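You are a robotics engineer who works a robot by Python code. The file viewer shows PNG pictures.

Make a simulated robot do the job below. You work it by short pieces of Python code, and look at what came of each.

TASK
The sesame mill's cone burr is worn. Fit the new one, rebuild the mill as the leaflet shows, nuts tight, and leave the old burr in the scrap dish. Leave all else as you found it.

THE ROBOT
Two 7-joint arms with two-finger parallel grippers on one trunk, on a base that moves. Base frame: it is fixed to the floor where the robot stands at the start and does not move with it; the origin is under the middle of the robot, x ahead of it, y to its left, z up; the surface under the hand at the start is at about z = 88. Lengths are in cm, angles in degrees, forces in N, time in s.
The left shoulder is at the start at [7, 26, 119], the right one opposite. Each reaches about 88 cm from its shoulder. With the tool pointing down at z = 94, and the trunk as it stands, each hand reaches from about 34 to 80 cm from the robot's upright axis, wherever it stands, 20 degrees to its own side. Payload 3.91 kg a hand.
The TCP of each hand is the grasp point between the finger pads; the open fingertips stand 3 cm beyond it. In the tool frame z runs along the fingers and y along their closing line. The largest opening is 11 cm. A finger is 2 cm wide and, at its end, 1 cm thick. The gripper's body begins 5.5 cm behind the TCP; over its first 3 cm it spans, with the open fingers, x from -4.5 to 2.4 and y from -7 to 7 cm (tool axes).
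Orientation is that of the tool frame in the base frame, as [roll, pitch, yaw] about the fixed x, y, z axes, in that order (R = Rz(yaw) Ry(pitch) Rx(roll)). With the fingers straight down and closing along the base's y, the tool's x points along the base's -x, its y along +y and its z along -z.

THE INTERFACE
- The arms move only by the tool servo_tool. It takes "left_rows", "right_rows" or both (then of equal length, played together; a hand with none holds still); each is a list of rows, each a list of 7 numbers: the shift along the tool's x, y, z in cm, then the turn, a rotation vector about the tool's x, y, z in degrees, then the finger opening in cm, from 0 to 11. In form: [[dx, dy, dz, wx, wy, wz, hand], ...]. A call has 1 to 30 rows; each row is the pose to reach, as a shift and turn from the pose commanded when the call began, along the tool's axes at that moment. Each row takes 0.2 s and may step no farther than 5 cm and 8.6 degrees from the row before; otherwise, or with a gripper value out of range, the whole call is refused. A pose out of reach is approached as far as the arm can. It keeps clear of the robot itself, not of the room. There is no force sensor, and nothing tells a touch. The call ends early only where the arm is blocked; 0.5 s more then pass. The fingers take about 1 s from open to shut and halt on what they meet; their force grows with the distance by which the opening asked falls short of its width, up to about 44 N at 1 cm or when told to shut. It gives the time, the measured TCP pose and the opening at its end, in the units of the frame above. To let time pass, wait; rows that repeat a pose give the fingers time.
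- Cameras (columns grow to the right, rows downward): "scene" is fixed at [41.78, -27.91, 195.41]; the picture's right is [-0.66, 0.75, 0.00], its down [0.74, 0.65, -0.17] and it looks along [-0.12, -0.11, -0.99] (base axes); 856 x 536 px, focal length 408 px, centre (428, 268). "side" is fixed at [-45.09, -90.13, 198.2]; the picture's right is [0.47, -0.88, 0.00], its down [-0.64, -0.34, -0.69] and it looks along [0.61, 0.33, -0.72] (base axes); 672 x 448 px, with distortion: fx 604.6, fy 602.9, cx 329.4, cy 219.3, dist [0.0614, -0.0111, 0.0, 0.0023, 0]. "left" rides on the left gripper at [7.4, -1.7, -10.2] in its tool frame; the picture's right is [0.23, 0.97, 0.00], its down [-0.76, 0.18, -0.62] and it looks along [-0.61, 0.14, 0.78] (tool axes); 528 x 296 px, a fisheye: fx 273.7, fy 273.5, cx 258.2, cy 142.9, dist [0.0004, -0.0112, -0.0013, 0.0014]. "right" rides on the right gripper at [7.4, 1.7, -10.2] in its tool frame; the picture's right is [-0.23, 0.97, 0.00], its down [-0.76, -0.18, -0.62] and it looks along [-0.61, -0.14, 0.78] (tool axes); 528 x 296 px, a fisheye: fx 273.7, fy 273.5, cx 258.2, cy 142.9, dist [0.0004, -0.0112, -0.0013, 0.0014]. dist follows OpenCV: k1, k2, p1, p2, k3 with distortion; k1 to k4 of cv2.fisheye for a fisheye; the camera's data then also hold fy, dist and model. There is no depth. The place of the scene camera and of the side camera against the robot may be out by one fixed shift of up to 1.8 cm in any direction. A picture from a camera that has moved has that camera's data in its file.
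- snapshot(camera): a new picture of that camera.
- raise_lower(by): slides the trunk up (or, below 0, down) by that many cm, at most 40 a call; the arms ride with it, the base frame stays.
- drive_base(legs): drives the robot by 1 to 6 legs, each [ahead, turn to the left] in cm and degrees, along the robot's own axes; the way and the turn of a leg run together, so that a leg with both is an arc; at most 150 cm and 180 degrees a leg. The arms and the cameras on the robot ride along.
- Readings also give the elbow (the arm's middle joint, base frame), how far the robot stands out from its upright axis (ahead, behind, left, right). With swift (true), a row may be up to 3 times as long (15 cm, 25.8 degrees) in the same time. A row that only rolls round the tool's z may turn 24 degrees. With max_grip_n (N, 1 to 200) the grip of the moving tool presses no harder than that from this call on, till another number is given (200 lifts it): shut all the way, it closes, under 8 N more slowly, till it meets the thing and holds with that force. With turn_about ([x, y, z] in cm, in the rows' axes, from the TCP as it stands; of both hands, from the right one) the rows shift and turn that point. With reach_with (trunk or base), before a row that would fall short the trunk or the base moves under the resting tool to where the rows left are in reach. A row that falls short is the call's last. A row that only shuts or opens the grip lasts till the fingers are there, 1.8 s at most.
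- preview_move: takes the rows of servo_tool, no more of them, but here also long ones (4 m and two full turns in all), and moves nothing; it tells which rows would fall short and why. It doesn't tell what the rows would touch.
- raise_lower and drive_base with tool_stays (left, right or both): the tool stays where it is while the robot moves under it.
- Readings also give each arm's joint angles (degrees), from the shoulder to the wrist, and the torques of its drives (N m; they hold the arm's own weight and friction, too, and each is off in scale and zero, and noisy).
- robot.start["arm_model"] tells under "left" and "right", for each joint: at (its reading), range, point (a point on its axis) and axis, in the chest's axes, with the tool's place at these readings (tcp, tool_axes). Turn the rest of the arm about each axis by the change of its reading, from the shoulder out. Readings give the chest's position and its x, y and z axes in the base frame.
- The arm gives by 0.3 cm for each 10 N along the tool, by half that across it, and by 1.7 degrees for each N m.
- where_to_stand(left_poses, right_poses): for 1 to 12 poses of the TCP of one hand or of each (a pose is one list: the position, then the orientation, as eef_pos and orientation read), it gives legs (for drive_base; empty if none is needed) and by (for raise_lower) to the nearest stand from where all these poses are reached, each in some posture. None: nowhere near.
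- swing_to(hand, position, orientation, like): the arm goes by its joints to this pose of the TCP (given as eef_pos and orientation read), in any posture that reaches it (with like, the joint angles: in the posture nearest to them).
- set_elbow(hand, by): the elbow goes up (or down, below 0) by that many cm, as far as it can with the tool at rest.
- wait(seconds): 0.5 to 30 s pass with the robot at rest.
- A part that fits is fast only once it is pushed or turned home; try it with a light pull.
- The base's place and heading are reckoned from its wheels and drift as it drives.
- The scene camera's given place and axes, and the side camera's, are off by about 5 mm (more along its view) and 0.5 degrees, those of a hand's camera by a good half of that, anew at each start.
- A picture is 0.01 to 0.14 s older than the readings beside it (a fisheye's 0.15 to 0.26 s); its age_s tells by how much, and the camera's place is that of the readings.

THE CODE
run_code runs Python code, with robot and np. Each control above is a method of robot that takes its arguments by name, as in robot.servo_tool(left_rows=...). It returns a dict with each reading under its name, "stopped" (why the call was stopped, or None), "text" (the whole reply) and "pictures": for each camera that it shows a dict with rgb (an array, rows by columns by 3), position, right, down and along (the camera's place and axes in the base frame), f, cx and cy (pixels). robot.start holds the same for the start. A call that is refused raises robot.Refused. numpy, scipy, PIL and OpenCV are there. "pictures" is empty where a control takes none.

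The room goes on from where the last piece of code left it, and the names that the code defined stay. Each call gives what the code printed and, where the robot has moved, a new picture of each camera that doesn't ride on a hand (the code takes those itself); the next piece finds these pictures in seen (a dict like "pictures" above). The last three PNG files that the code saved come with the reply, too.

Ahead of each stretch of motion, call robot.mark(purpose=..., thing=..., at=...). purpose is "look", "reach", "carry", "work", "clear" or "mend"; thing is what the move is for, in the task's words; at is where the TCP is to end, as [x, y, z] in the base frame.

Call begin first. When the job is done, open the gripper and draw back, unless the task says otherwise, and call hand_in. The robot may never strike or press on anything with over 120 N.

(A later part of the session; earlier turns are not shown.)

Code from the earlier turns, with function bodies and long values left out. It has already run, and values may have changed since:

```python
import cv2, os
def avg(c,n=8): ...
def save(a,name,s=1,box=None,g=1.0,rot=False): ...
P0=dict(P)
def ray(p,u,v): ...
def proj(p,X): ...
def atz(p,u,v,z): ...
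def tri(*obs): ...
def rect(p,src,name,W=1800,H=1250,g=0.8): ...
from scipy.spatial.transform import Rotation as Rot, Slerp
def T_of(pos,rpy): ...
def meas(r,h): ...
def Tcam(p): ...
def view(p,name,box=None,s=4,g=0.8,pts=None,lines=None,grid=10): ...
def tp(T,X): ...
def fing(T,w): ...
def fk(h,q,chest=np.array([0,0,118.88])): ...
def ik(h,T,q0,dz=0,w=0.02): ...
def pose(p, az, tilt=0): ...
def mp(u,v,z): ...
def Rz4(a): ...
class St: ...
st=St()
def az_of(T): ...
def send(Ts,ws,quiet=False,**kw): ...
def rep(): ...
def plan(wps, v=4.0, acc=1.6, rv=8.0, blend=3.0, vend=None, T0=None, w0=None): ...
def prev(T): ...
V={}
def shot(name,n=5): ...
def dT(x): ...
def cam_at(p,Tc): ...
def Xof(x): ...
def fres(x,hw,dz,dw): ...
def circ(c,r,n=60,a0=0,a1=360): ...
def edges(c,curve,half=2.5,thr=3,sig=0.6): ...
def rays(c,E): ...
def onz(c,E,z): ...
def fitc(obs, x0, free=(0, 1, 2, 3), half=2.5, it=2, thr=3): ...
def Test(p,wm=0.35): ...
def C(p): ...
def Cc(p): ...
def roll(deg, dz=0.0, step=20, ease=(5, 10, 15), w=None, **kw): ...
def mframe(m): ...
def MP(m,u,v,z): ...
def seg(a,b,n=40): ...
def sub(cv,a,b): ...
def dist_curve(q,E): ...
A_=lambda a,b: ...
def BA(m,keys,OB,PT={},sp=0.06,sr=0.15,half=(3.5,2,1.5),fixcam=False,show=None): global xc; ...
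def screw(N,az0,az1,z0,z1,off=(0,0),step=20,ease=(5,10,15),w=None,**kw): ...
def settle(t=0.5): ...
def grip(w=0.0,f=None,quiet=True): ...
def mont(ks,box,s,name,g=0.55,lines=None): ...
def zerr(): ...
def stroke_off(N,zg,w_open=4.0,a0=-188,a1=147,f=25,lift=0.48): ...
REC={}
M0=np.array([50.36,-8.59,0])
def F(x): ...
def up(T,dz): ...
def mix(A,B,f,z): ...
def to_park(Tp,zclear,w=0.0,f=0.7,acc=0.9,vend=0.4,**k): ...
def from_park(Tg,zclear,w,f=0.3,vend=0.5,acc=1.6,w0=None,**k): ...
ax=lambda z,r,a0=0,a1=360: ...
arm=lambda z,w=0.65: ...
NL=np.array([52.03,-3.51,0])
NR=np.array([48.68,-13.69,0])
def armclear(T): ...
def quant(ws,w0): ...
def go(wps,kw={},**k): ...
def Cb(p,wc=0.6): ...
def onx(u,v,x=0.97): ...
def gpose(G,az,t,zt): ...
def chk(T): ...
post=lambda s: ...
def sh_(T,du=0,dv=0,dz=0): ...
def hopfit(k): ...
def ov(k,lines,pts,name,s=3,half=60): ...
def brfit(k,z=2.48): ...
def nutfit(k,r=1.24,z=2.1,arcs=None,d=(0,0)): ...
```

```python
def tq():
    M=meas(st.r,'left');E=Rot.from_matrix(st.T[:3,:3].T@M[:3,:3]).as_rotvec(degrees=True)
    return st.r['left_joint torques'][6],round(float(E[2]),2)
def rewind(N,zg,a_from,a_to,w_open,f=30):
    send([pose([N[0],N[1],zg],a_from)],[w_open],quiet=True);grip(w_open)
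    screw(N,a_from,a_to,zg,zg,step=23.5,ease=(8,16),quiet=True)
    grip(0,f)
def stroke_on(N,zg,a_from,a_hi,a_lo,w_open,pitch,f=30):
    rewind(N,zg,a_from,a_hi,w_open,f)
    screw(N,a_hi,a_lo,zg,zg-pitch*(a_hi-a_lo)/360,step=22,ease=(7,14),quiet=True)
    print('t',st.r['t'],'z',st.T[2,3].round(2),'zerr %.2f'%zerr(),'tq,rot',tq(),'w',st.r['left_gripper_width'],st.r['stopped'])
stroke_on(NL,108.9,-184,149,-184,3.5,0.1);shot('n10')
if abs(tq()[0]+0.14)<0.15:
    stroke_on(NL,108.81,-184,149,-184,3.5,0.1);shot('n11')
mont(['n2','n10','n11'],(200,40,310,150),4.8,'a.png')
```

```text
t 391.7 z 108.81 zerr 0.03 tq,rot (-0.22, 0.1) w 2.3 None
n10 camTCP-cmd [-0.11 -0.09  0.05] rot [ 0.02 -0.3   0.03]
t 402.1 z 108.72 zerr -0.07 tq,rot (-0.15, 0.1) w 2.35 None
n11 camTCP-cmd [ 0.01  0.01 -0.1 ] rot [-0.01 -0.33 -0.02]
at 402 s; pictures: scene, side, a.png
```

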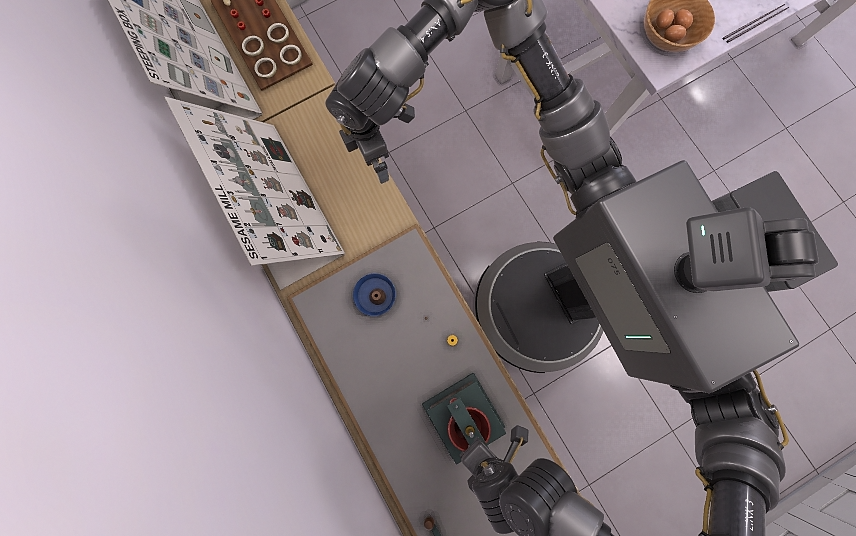

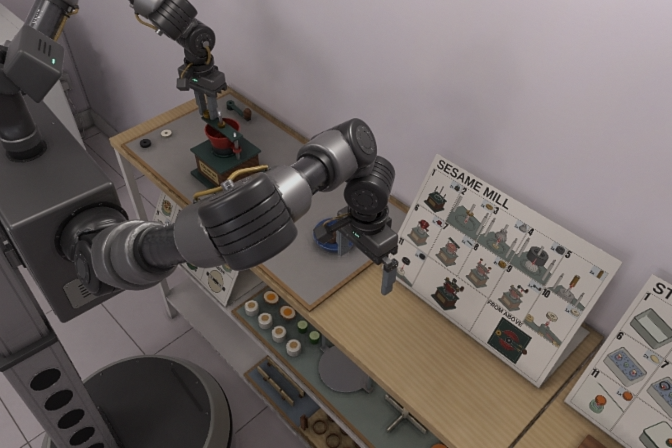

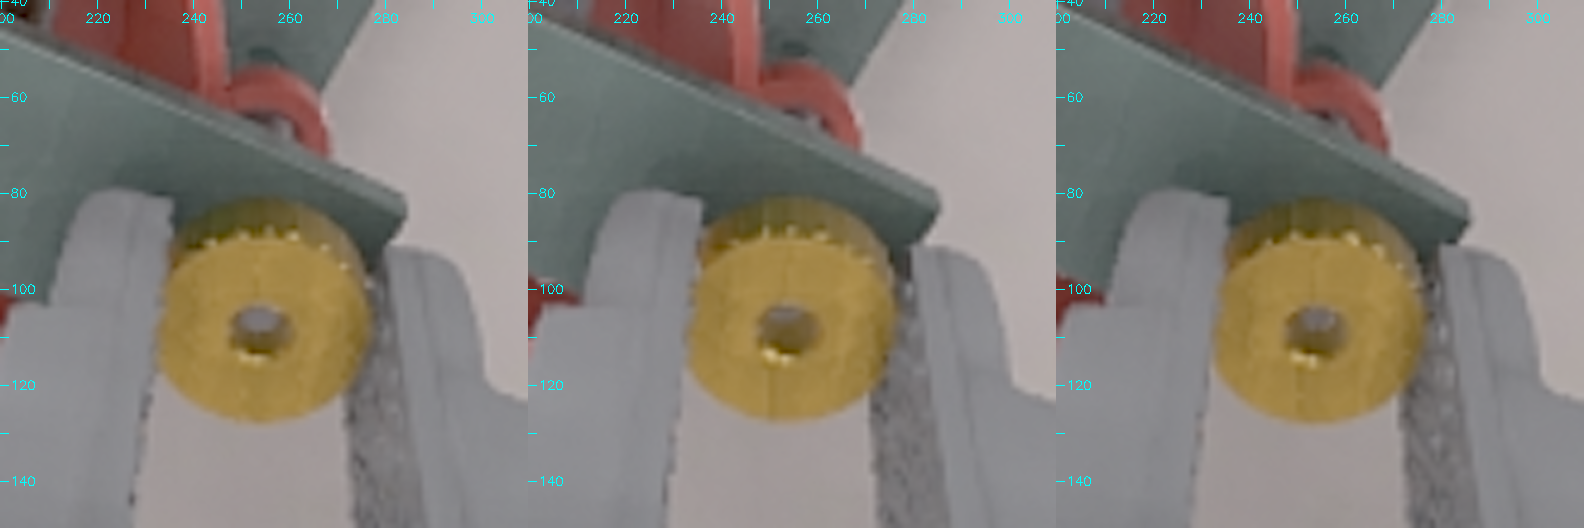

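```python
rewind(NL,108.68,-184,149,3.5,f=12)
az=149;z=108.68
while az>-130:
    screw(NL,az,az-95,z,z-0.025,step=22,ease=(8,15),quiet=True);az-=95;z-=0.025
    t,r=tq();print(az,'tq',t,'rot',r,'zerr %.2f'%zerr(),st.r['left_gripper_width'],st.r['stopped'])
    if abs(t+0.15)>0.14 or st.r['stopped']: break
shot('n12')
mont(['n2','n11','n12'],(200,40,310,150),4.8,'a.png')
```

```text
54 tq -0.21 rot 0.3 zerr -0.04 2.41 None
-41 tq -0.19 rot 0.2 zerr -0.03 2.41 None
-136 tq -0.17 rot 0.2 zerr 0.01 2.41 None
n12 camTCP-cmd [-0.07  0.03  0.01] rot [-0.08 -0.17  0.23]
at 414 s; pictures: scene, side, a.png
```

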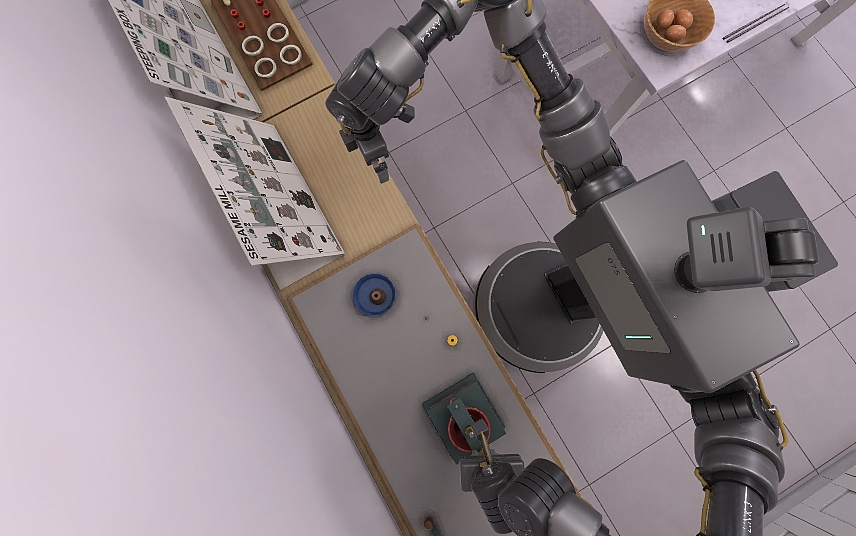

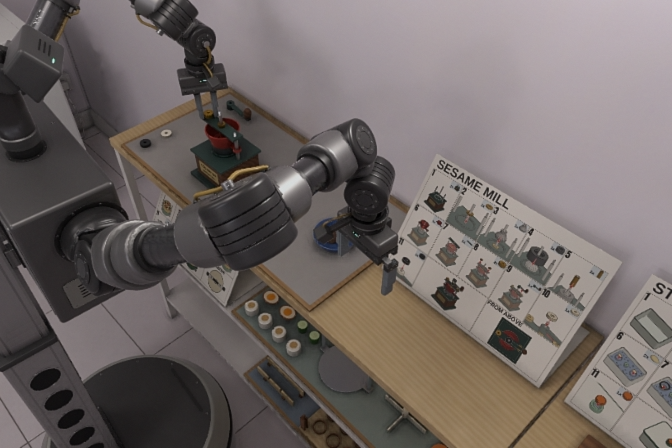

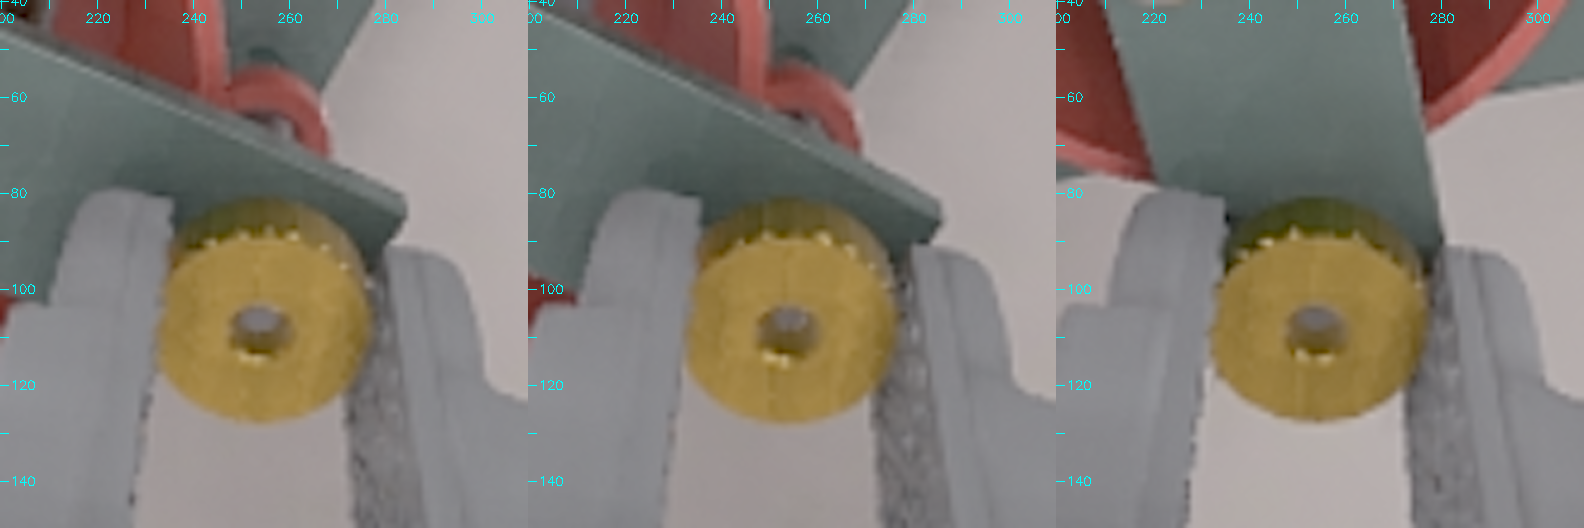

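```python
screw(NL,az,-184,z,z-0.015,step=22,ease=(8,),quiet=True);az=-184;z-=0.015
print(az,z,tq(),'zerr %.2f'%zerr(),st.r['left_gripper_width'],st.r['stopped'])
shot('n13',10)
mont(['n2','n11','n13'],(228,75,282,132),9.5,'a.png',g=0.8)
```

```text
-184 108.58999999999999 (-0.16, 0.2) zerr 0.01 2.41 None
n13 camTCP-cmd [-0.08  0.04  0.01] rot [-0.06 -0.18  0.16]
at 415 s; pictures: scene, side, a.png
```

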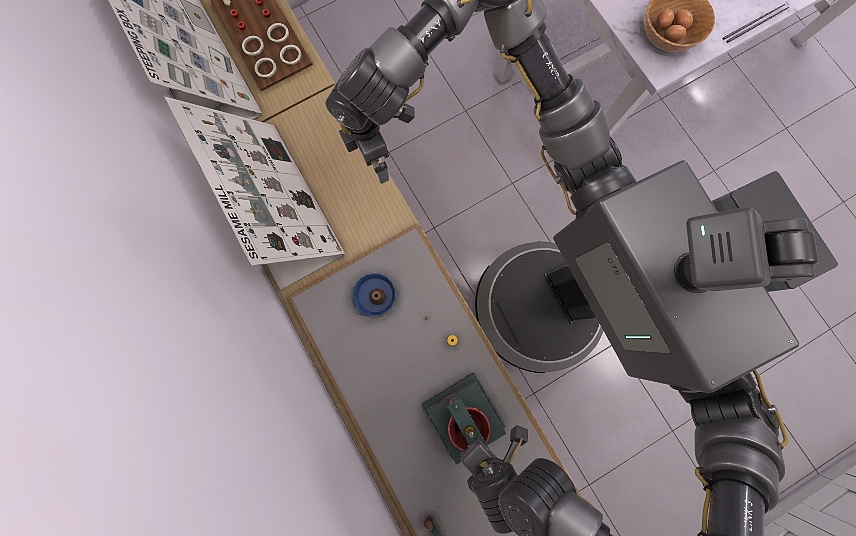

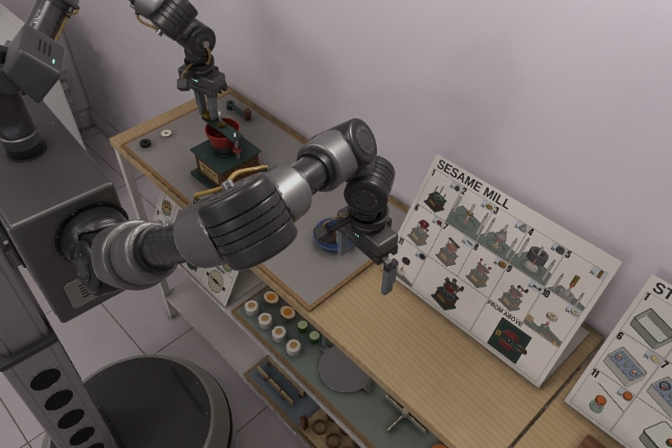

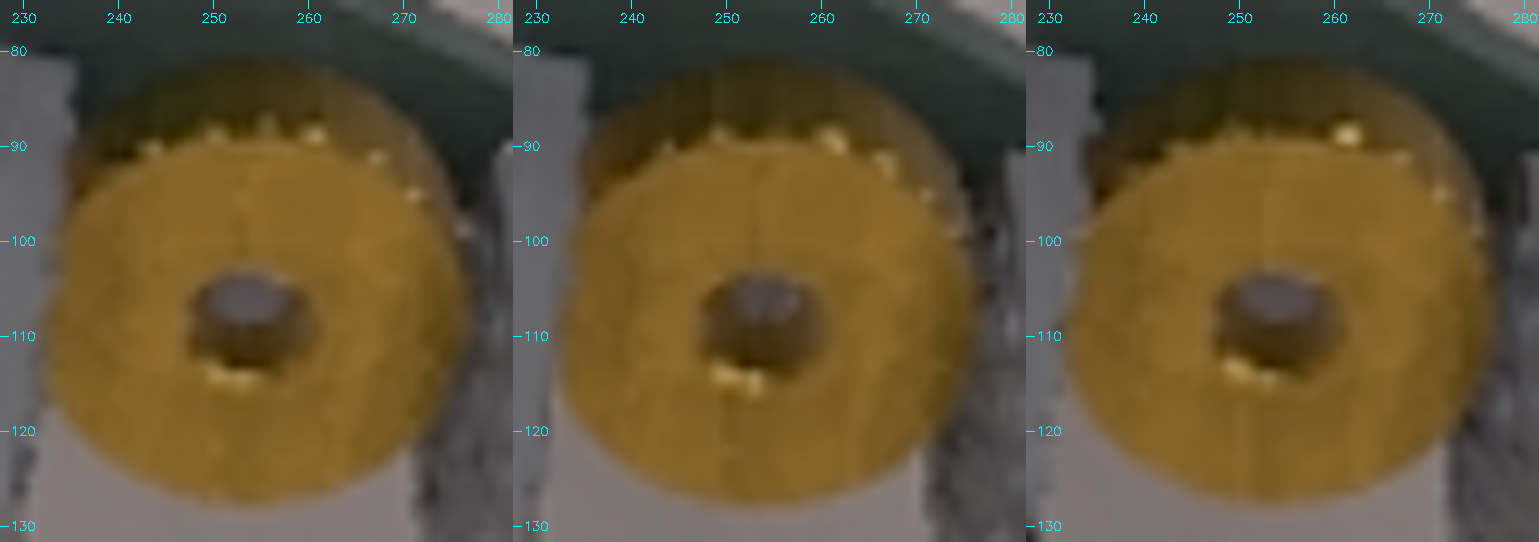

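```python
rewind(NL,108.6,-184,149,3.5,f=25)
print('grip',tq(),st.r['left_gripper_width'])
shot('n14')
az=149;z=108.6;w0=st.r['left_gripper_width']
for d in [40,30,25,25,25]:
    screw(NL,az,az-d,z,z-d/3600,step=15,ease=(6,),quiet=True);az-=d;z-=d/3600
    t,r=tq();print(az,'tq',t,'rot',r,'zerr %.2f'%zerr(),st.r['left_gripper_width'],st.r['stopped'])
    if abs(t+0.15)>0.13 or st.r['stopped'] or abs(st.r['left_gripper_width']-w0)>0.035: break
shot('n15')
mont(['n14','n15'],(200,40,310,150),7,'a.png')
```

```text
grip (-0.17, -0.1) 2.42
n14 camTCP-cmd [-0.16 -0.14 -0.09] rot [-0.24  0.13 -0.13]
109 tq -0.19 rot -0.1 zerr -0.11 2.41 None
79 tq -0.19 rot 0.2 zerr -0.08 2.41 None
54 tq -0.25 rot 0.2 zerr -0.08 2.41 None
29 tq -0.27 rot 0.1 zerr -0.09 2.41 None
4 tq -0.29 rot -0.0 zerr -0.14 2.42 None
n15 camTCP-cmd [-0.21 -0.02 -0.21] rot [ 0.17 -0.06 -0.14]
at 427 s; pictures: scene, side, a.png
```

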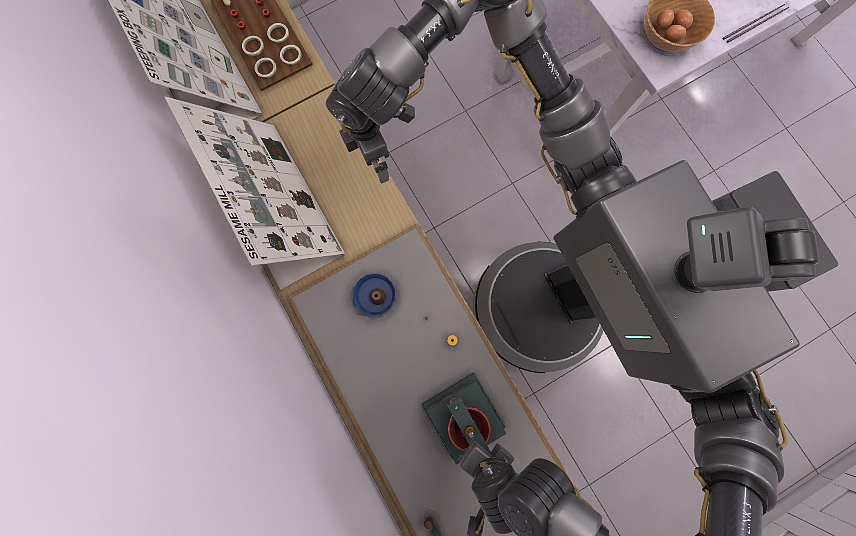

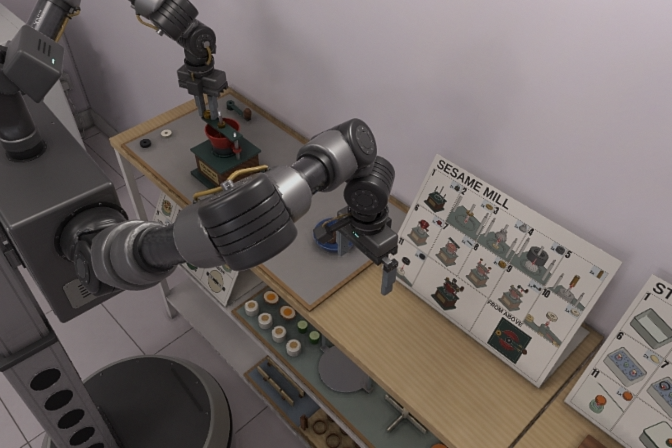

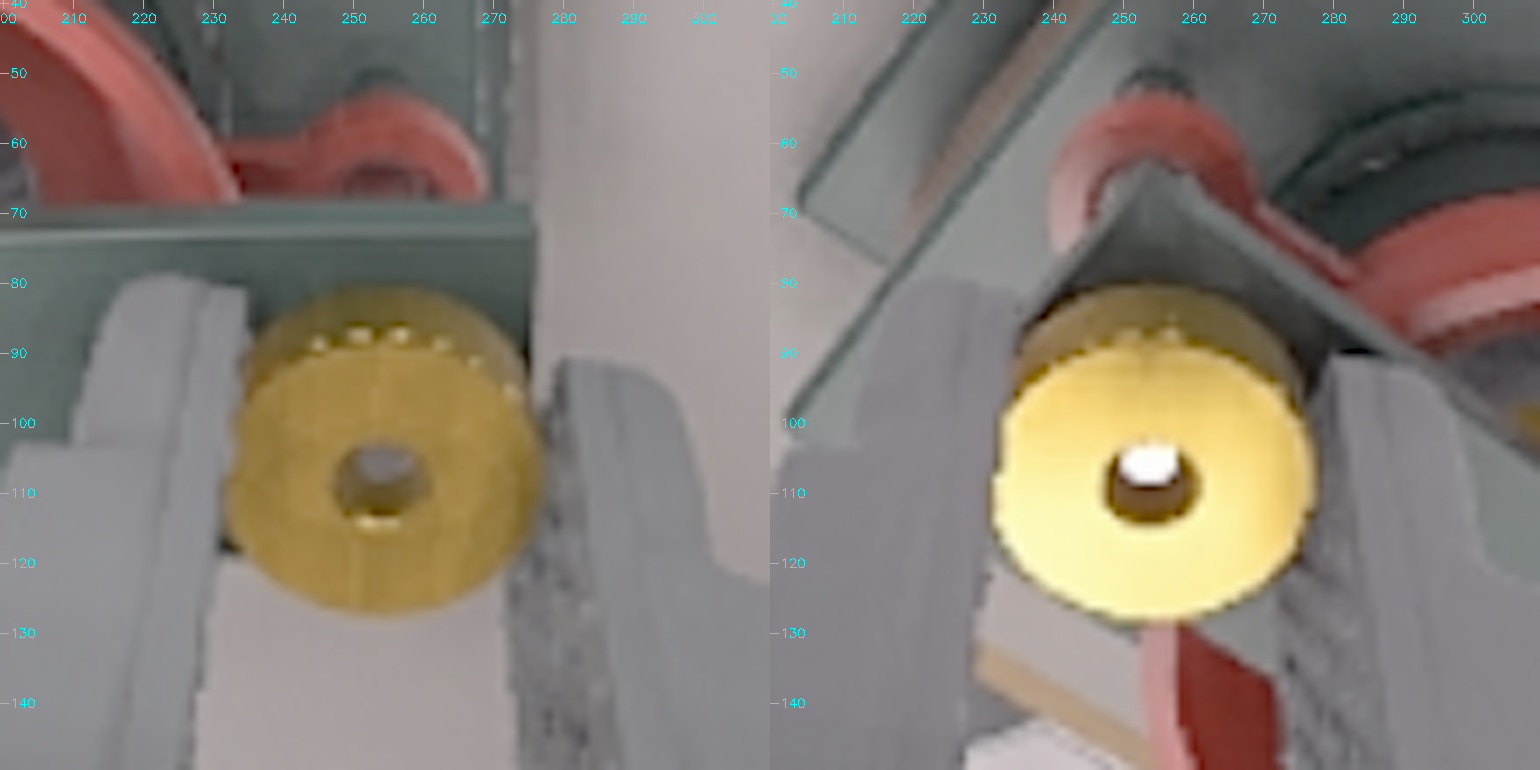

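```python
def millshift(n=4):
    a=avg('scene',n)['rgb'].mean(2).astype(np.float32);b=np.asarray(P0['scene']['rgb'],float).mean(2).astype(np.float32)
    box=(slice(366,415),slice(416,492))
    w=np.eye(2,3,dtype=np.float32);cc,w=cv2.findTransformECC(b[box].copy(),a[box].copy(),w,cv2.MOTION_EUCLIDEAN,(3,60,1e-5),None,3)
    return round(cc,3),round(float(np.degrees(np.arctan2(w[1,0],w[0,0]))),2),w[:,2].round(2)
try: print(millshift())
except Exception as e: print('ms',e)
for i,d in enumerate([17,17,17]):
    screw(NL,az,az-d,z,z-d/3600,step=9,ease=(4,),quiet=True);az-=d;z-=d/3600
    t,r=tq();print(az,'tq',t,'rot',r,'zerr %.2f'%zerr(),st.r['left_gripper_width'],st.r['stopped']);shot('n16_%d'%i)
    if abs(t+0.15)>0.3 or st.r['stopped'] or abs(st.r['left_gripper_width']-w0)>0.035: break
try: print(millshift())
except Exception as e: print('ms',e)
mont(['n15']+['n16_%d'%j for j in range(i+1)],(228,75,282,132),7.2,'a.png',g=0.8)
```

```text
(0.954, 0.28, array([-0.28,  0.1 ], dtype=float32))
-13 tq -0.35 rot -0.3 zerr -0.06 2.42 None
n16_0 camTCP-cmd [-0.13  0.02 -0.05] rot [ 0.13  0.07 -0.47]
-30 tq -0.25 rot 0.1 zerr 0.08 2.31 None
n16_1 camTCP-cmd [0.02 0.01 0.07] rot [0.2  0.03 0.02]
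(0.953, 0.25, array([-0.31,  0.13], dtype=float32))
at 429 s; pictures: scene, side, a.png
```

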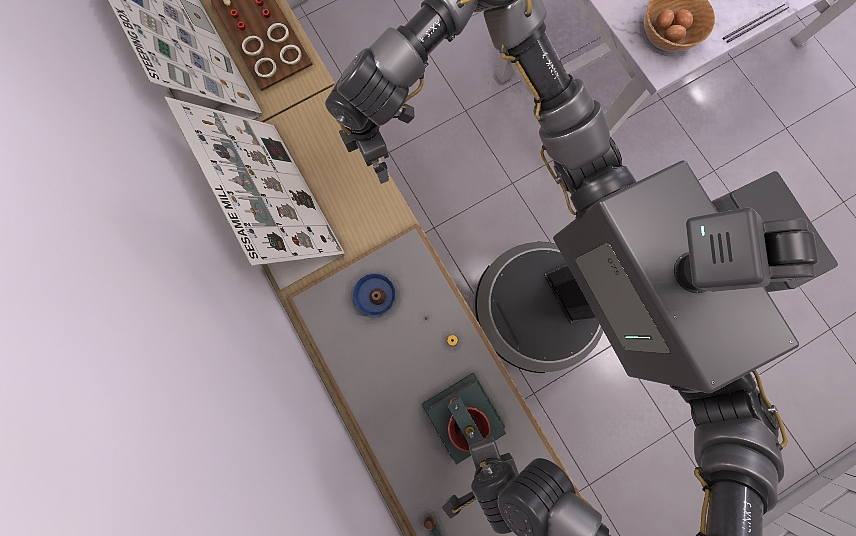

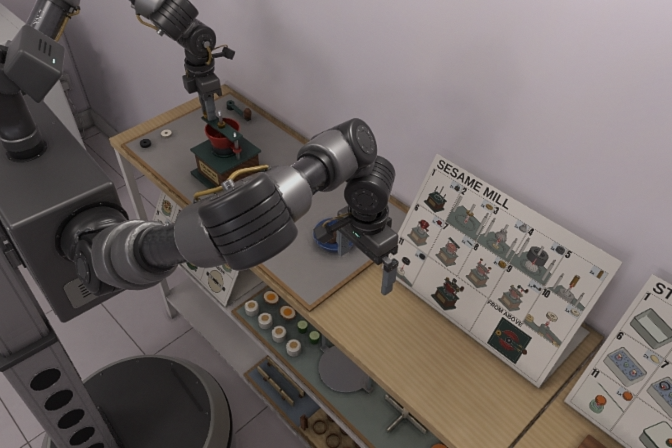

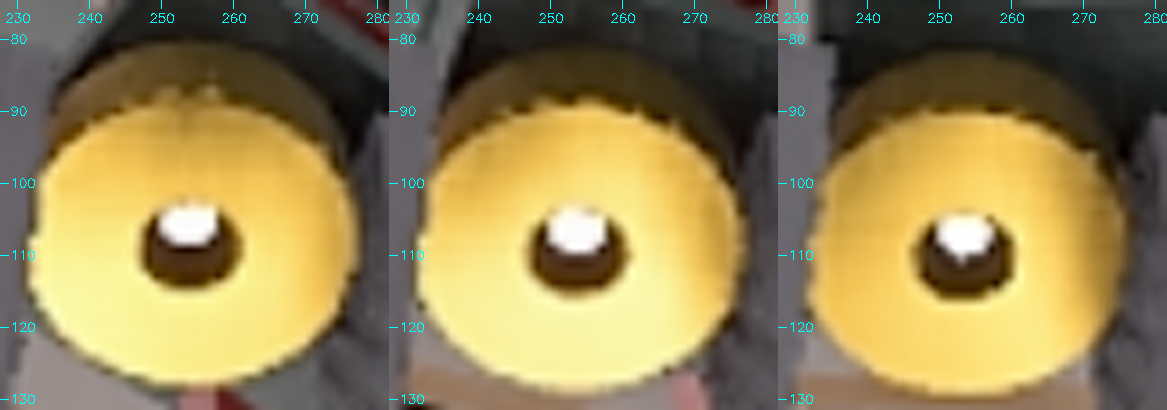

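```python
z=108.6
for i,d in enumerate([6,6,6]):
    send([pose([NL[0],NL[1],z],az-d/2),pose([NL[0],NL[1],z],az-d)],[0,0],quiet=True,max_grip_n=40);az-=d
    t,r=tq();print(az,'tq',t,'rot',r,'zerr %.2f'%zerr(),st.r['left_gripper_width'],st.r['stopped']);shot('n17_%d'%i)
    if abs(t+0.15)>0.4 or st.r['stopped']: break
print(millshift())
mont(['n16_1']+['n17_%d'%j for j in range(i+1)],(228,75,282,132),7.2,'a.png',g=0.8)
```

```text
-36 tq -0.35 rot -0.5 zerr -0.04 2.28 None
n17_0 camTCP-cmd [-0.04 -0.08 -0.11] rot [ 0.15  0.06 -0.66]
-42 tq -0.33 rot -0.3 zerr -0.04 2.28 None
n17_1 camTCP-cmd [-0.04 -0.11 -0.11] rot [ 0.03  0.07 -0.29]
-48 tq -0.34 rot -0.5 zerr -0.01 2.28 None
n17_2 camTCP-cmd [-0.11 -0.01 -0.05] rot [ 0.13 -0.02 -0.54]
(0.954, 0.27, array([-0.3 ,  0.11], dtype=float32))
at 431 s; pictures: scene, side, a.png
```

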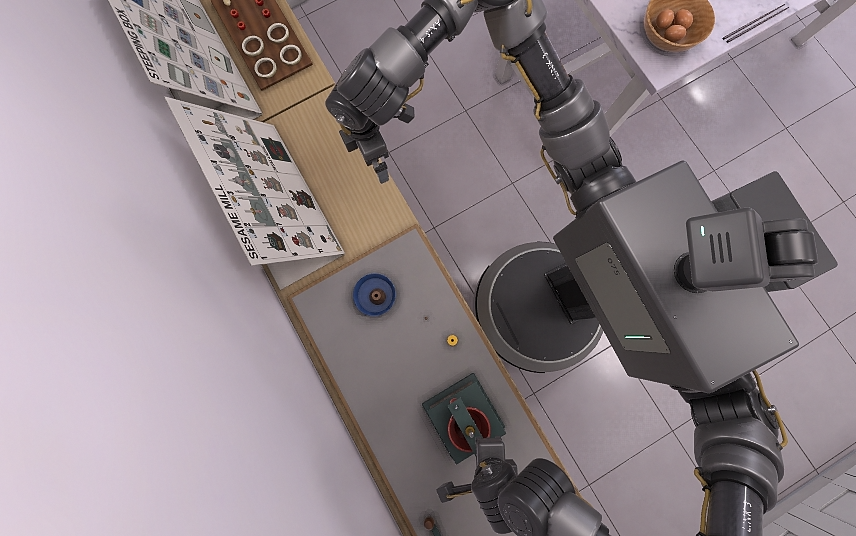

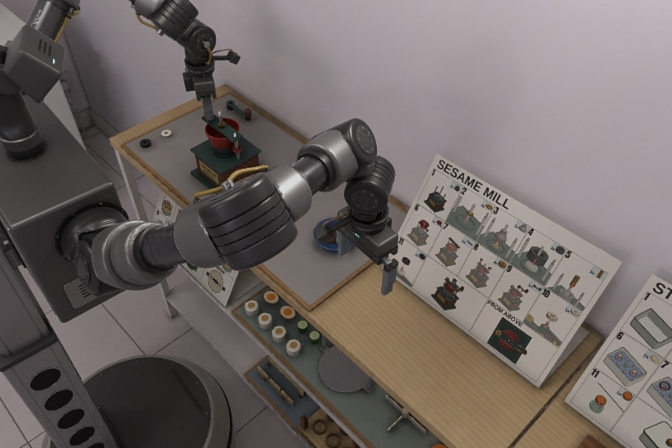

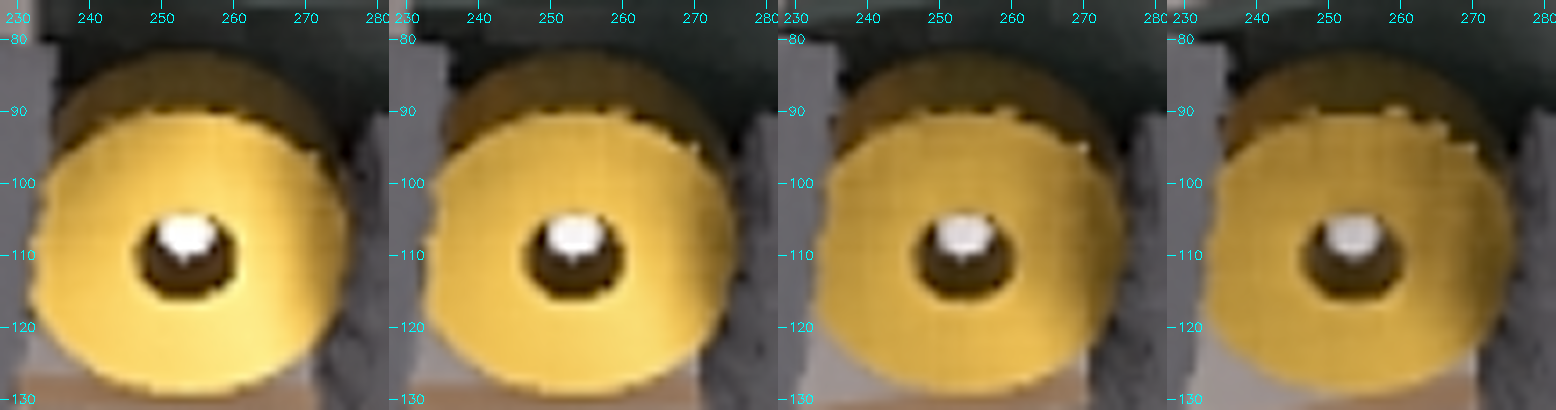

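```python
w0=2.28
for i,d in enumerate([12,12,12,12,12,12]):
    send([pose([NL[0],NL[1],z],az-d/2),pose([NL[0],NL[1],z],az-d)],[0,0],quiet=True,max_grip_n=40);az-=d
    t,r=tq();print(az,'tq',t,'rot',r,'zerr %.2f'%zerr(),st.r['left_gripper_width'],st.r['stopped']);shot('n18_%d'%i)
    if abs(t+0.15)>0.4 or st.r['stopped'] or abs(st.r['left_gripper_width']-w0)>0.03: break
print(millshift())
mont(['n17_2']+['n18_%d'%j for j in range(max(0,i-2),i+1)],(228,75,282,132),7.2,'a.png',g=0.8)
```

```text
-60 tq -0.41 rot -0.5 zerr -0.03 2.28 None
n18_0 camTCP-cmd [ 0.03  0.01 -0.09] rot [ 0.13 -0.09 -0.71]
-72 tq -0.42 rot -0.4 zerr -0.02 2.28 None
n18_1 camTCP-cmd [ 0.01 -0.04 -0.09] rot [ 0.12 -0.1  -0.5 ]
-84 tq -0.45 rot -0.4 zerr -0.03 2.28 None
n18_2 camTCP-cmd [-0.01 -0.01 -0.13] rot [ 0.2  -0.11 -0.5 ]
-96 tq -0.48 rot -0.3 zerr 0.01 2.28 None
n18_3 camTCP-cmd [-0.13 -0.11 -0.05] rot [ 0.07 -0.14 -0.38]
-108 tq -0.54 rot -0.3 zerr -0.00 2.28 None
n18_4 camTCP-cmd [-0.11 -0.05 -0.09] rot [-0.09 -0.07 -0.41]
-120 tq -0.56 rot -0.5 zerr 0.00 2.29 None
n18_5 camTCP-cmd [-0.11 -0.07 -0.07] rot [-0.08 -0.41 -0.65]
(0.955, 0.3, array([-0.23,  0.12], dtype=float32))
at 436 s; pictures: scene, side, a.png
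```

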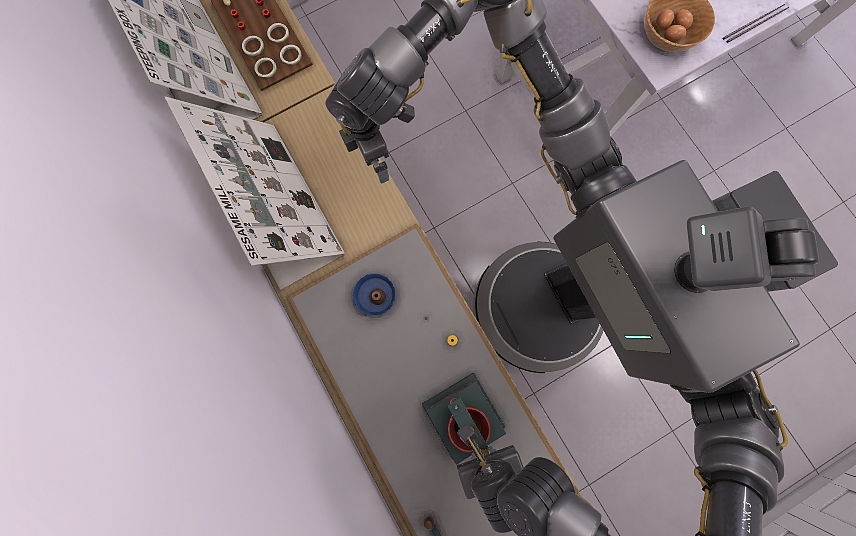

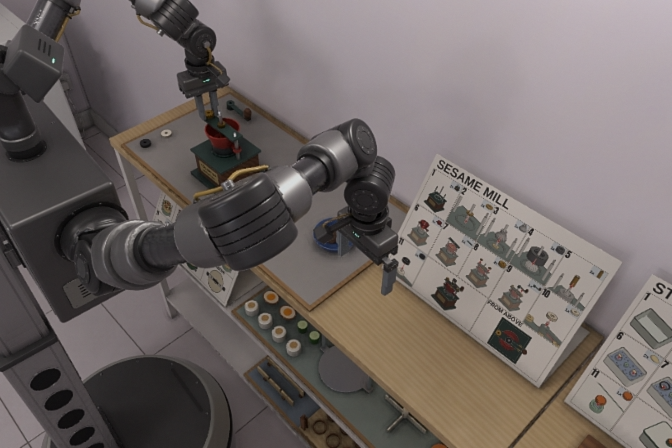

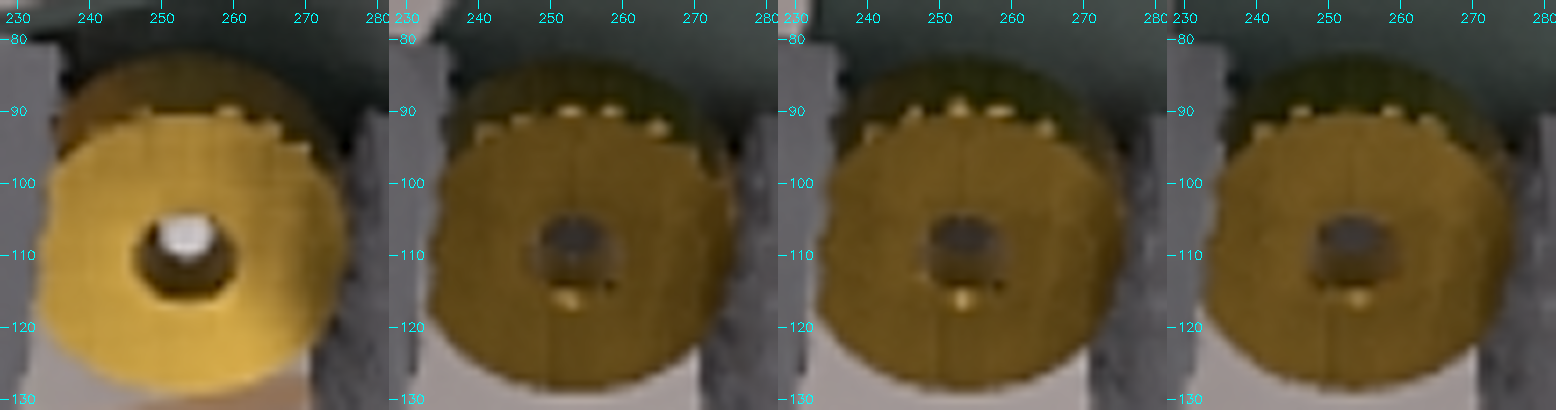

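```python
T0=st.T.copy();p0=T0[:3,3].copy()
robot.mark(purpose='clear',thing='brass nut (left)',at=[float(p0[0]),float(p0[1]),115.0])
grip(3.8)
shot('n19')
Tp=REC['nR_park'];p1=Tp[:3,3]
robot.mark(purpose='reach',thing='brass nut (right)',at=[float(x) for x in p1])
mid=p0*0.5+p1*0.5;q=p0*0.1+p1*0.9
wps=[(pose([p0[0],p0[1],115.5],-105),3.8),(pose([mid[0],mid[1],115.5],-10),3.8),(pose([q[0],q[1],110],80),3.8),(up(Tp,6),3.8),(Tp,3.8)]
Ts,ws=plan(wps,v=3.6,rv=15,blend=2,acc=1.2,vend=0.15)
print(len(Ts),[armclear(T)[2] for T in Ts[-8::3]])
send(Ts,ws,swift=True)
shot('r5');nutfit('r4');nutfit('r5')
mont(['r4','r5'],(200,50,310,160),7,'a.png')
view(avg('scene',5),'c.png',(405,360,525,480),8,g=0.7);
```

```text
n19 camTCP-cmd [-0.06  0.02 -0.13] rot [-0.03 -0.35  0.02]
33 [np.float64(12.9), np.float64(12.5), np.float64(12.4)]
t 444.7 cmd [ 38.45 -22.59  92.05] az 120.0 err [-0.01  0.14 -0.14] rot [-0.5  0.1 -0.1] w 3.79 q [103.6, -10.8, -109.8, 93.1, -67.3, 12.1, 156.6] tq [18.64, 2.02, 6.95, -2.72, 0.14, -0.07, -0.1]
r5 camTCP-cmd [-0.08 -0.06 -0.06] rot [-0.38  0.15 -0.25]
r4 nut in tool [-0.02 -0.01  2.1 ] 0.007 [[253.71 109.15]]
r5 nut in tool [-0.12  0.04  2.1 ] 0.006 [[254.08 110.8 ]]
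at 445 s; pictures: scene, side, a.png, c.png
```

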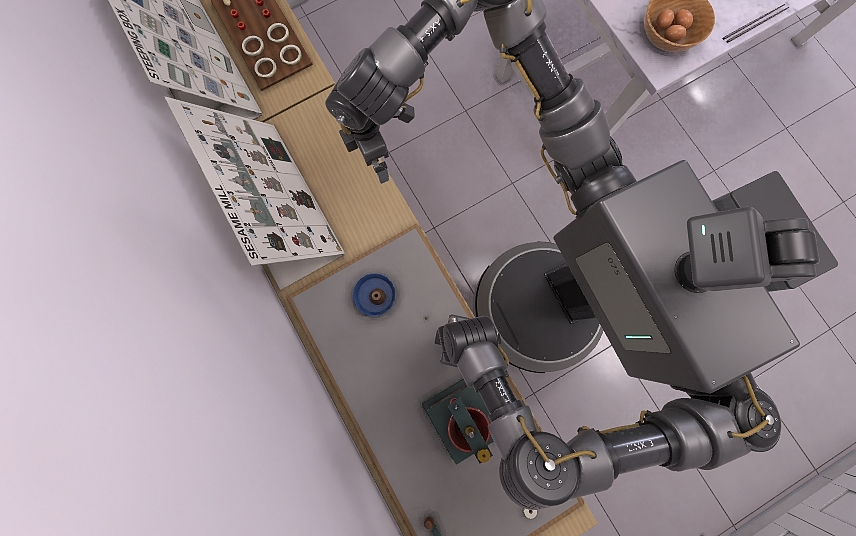

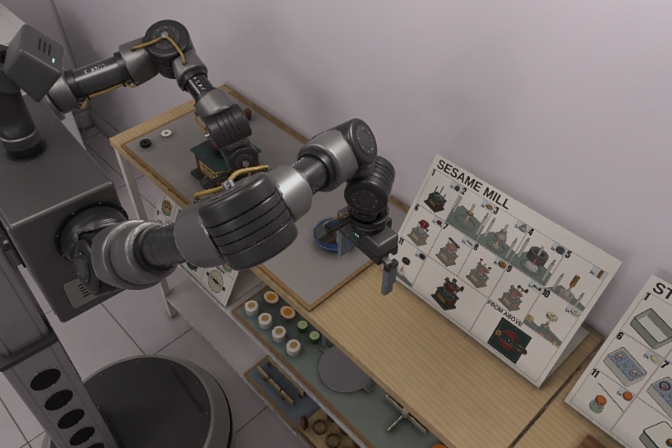

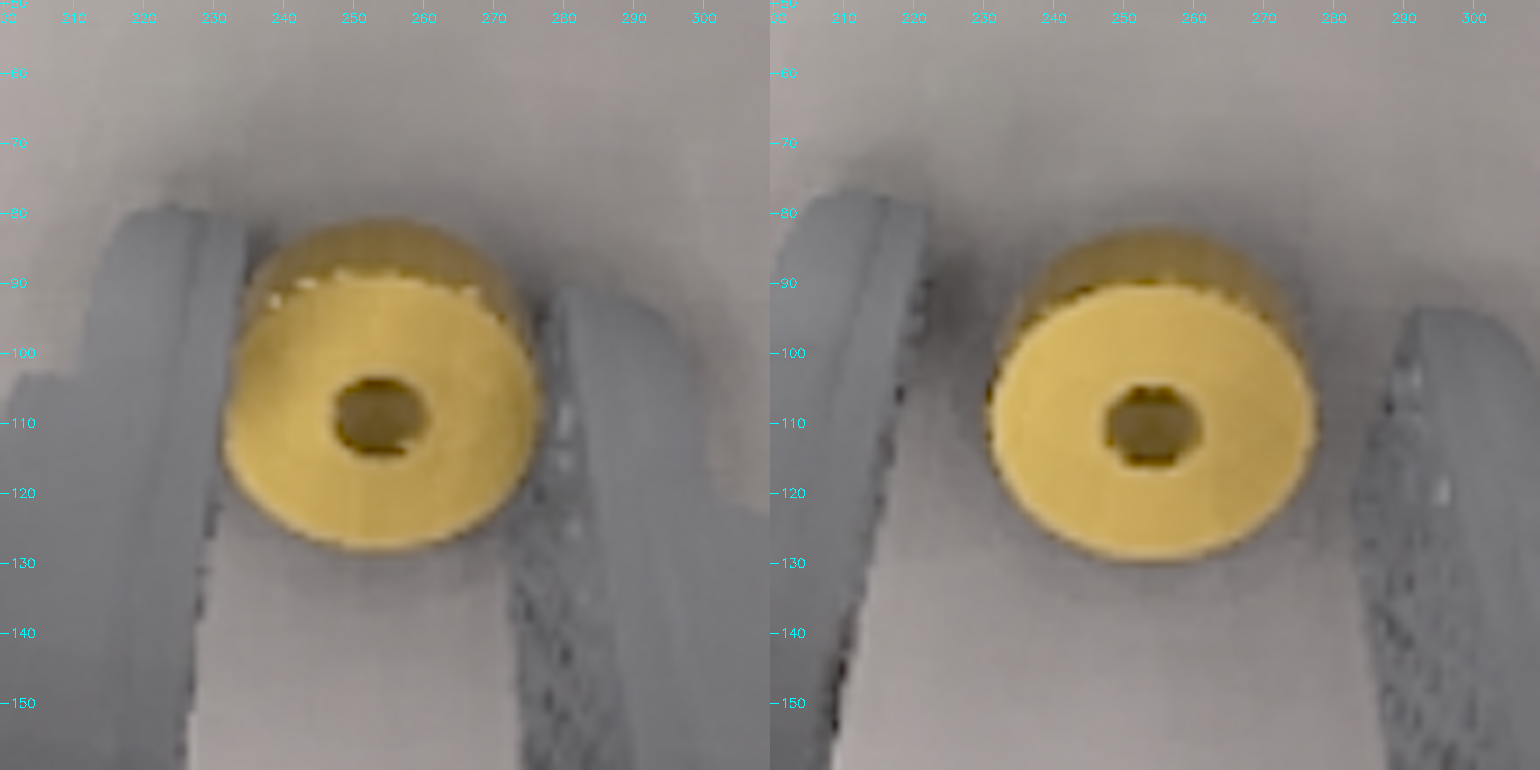

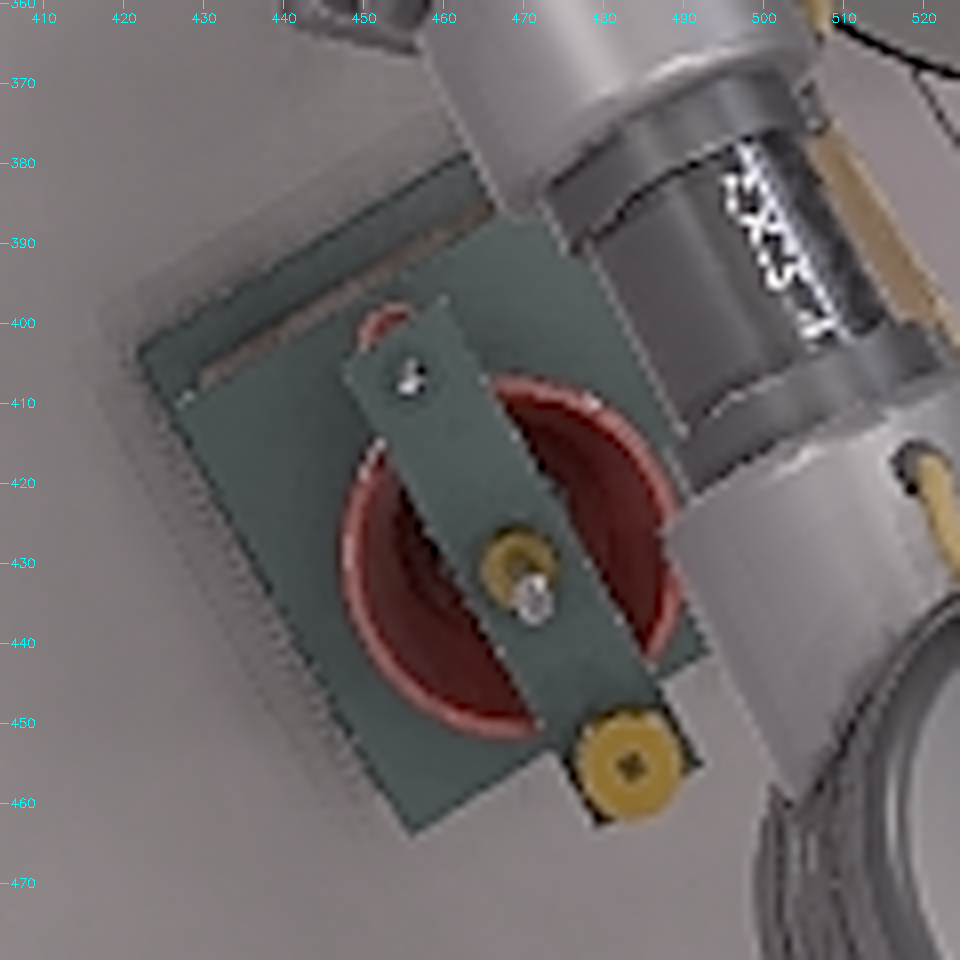

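```python
send([st.T@dT([-0.1,0.03,0,0,0,0])],[3.3],quiet=True)
grip(0,30)
shot('r6');o=nutfit('r6')
Tg=pose([NR[0],NR[1],110.2],143)@dT([-o[0],-o[1],0,0,0,0])
robot.mark(purpose='carry',thing='brass nut (right)',at=[NR[0],NR[1],108.9])
T0=st.T.copy()
go([(up(T0,12),0),(mix(T0,Tg,0.3,112.5),0),(up(Tg,3.8),0),(Tg,0)],blend=2,acc=1.0,vend=0.12)
shot('r7');nutfit('r7');nutfit('nr3')
for k in ['nr3','r7']:
    c=Cc(V[k])
    a,n,res=fitc([(c,[(0,360)])],[M0[0],M0[1],109.86,0.3],free=(0,1,3),half=3.5);print(k,' tip',a,res,proj(c,[a[:3]]))
mont(['nr3','r7'],(190,20,400,190),3.8,'a.png')
```

```text
r6 camTCP-cmd [-0.09  0.05 -0.05] rot [ 0.1   0.07 -0.14]
r6 nut in tool [-0.08  0.03  2.1 ] 0.012 [[254.18 110.13]]
t 452.0 cmd [ 48.6  -13.67 110.2 ] az 143.0 err [-0.1  -0.07 -0.07] rot [-0.2 -0.   0.1] w 2.37 q [126.6, 6.4, -111.6, 96.0, -69.3, 34.3, 164.4] tq [18.91, 2.79, 6.43, -4.42, 0.14, -0.03, -0.15]
r7 camTCP-cmd [-0.04 -0.1   0.  ] rot [-0.15 -0.06 -0.05]
r7 nut in tool [-0.05  0.03  2.1 ] 0.01 [[254.29 109.71]]
nr3 nut in tool [ 0.01 -0.    2.1 ] 0.007 [[253.91 108.74]]
nr3  tip [ 50.21  -8.61 109.86   0.3 ] 0.008 [[364.61 125.58]]
r7  tip [ 50.2   -8.69 109.86   0.3 ] 0.007 [[358.34 118.74]]
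at 452 s; pictures: scene, side, a.png
```

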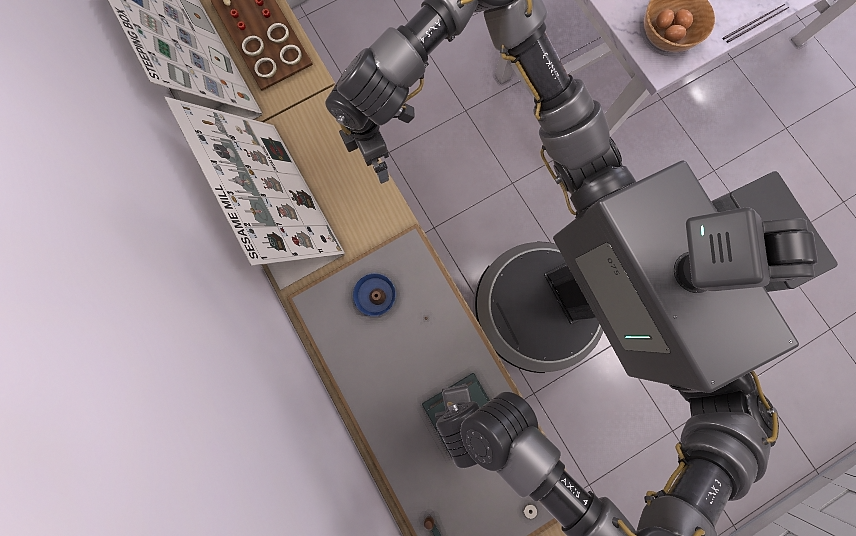

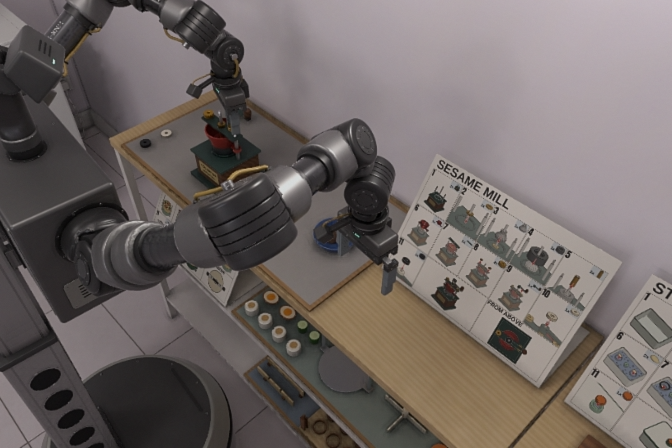

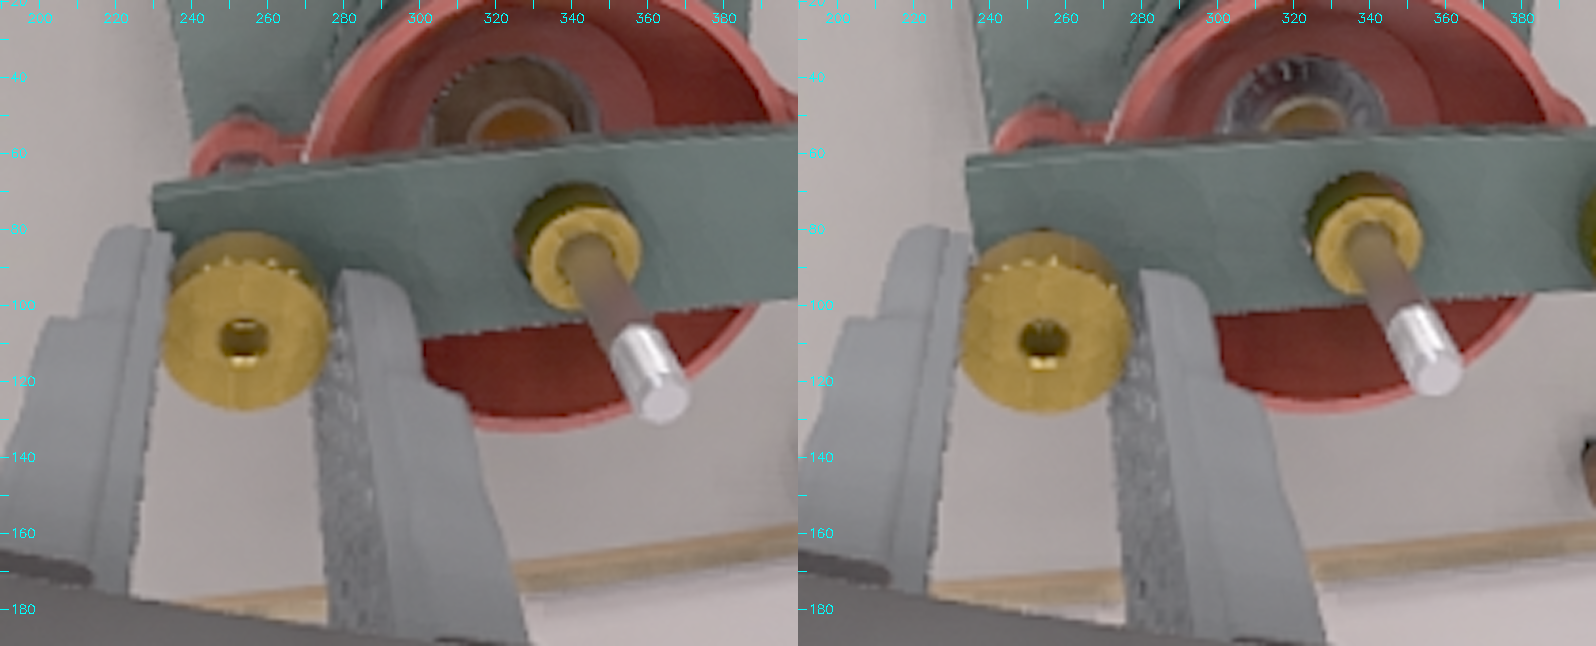

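```python
Te=st.T.copy();Te[:2,3]+=[0.04,-0.04]
go([(up(Te,-0.4),0),(up(Te,108.8-110.2),0)],v=0.35,acc=0.2,vend=0.1,blend=0.15)
print('zerr',zerr());shot('r8');o=nutfit('r8')
mont(['r3','nr2','r8'],(200,40,310,150),4.8,'a.png')
```

```text
t 453.5 cmd [ 48.64 -13.71 108.8 ] az 143.0 err [ 0.05 -0.11 -0.04] rot [-0.2 -0.   0.1] w 2.36 q [125.0, 6.5, -111.7, 96.7, -68.8, 32.4, 165.1] tq [18.24, 2.39, 6.19, -3.77, 0.05, 0.17, -0.08]
zerr 0.016914446762967827
r8 camTCP-cmd [ 0.06 -0.2  -0.03] rot [-0.19 -0.06 -0.04]
r8 nut in tool [-0.05  0.03  2.1 ] 0.011 [[254.29 109.72]]
at 454 s; pictures: scene, side, a.png
```

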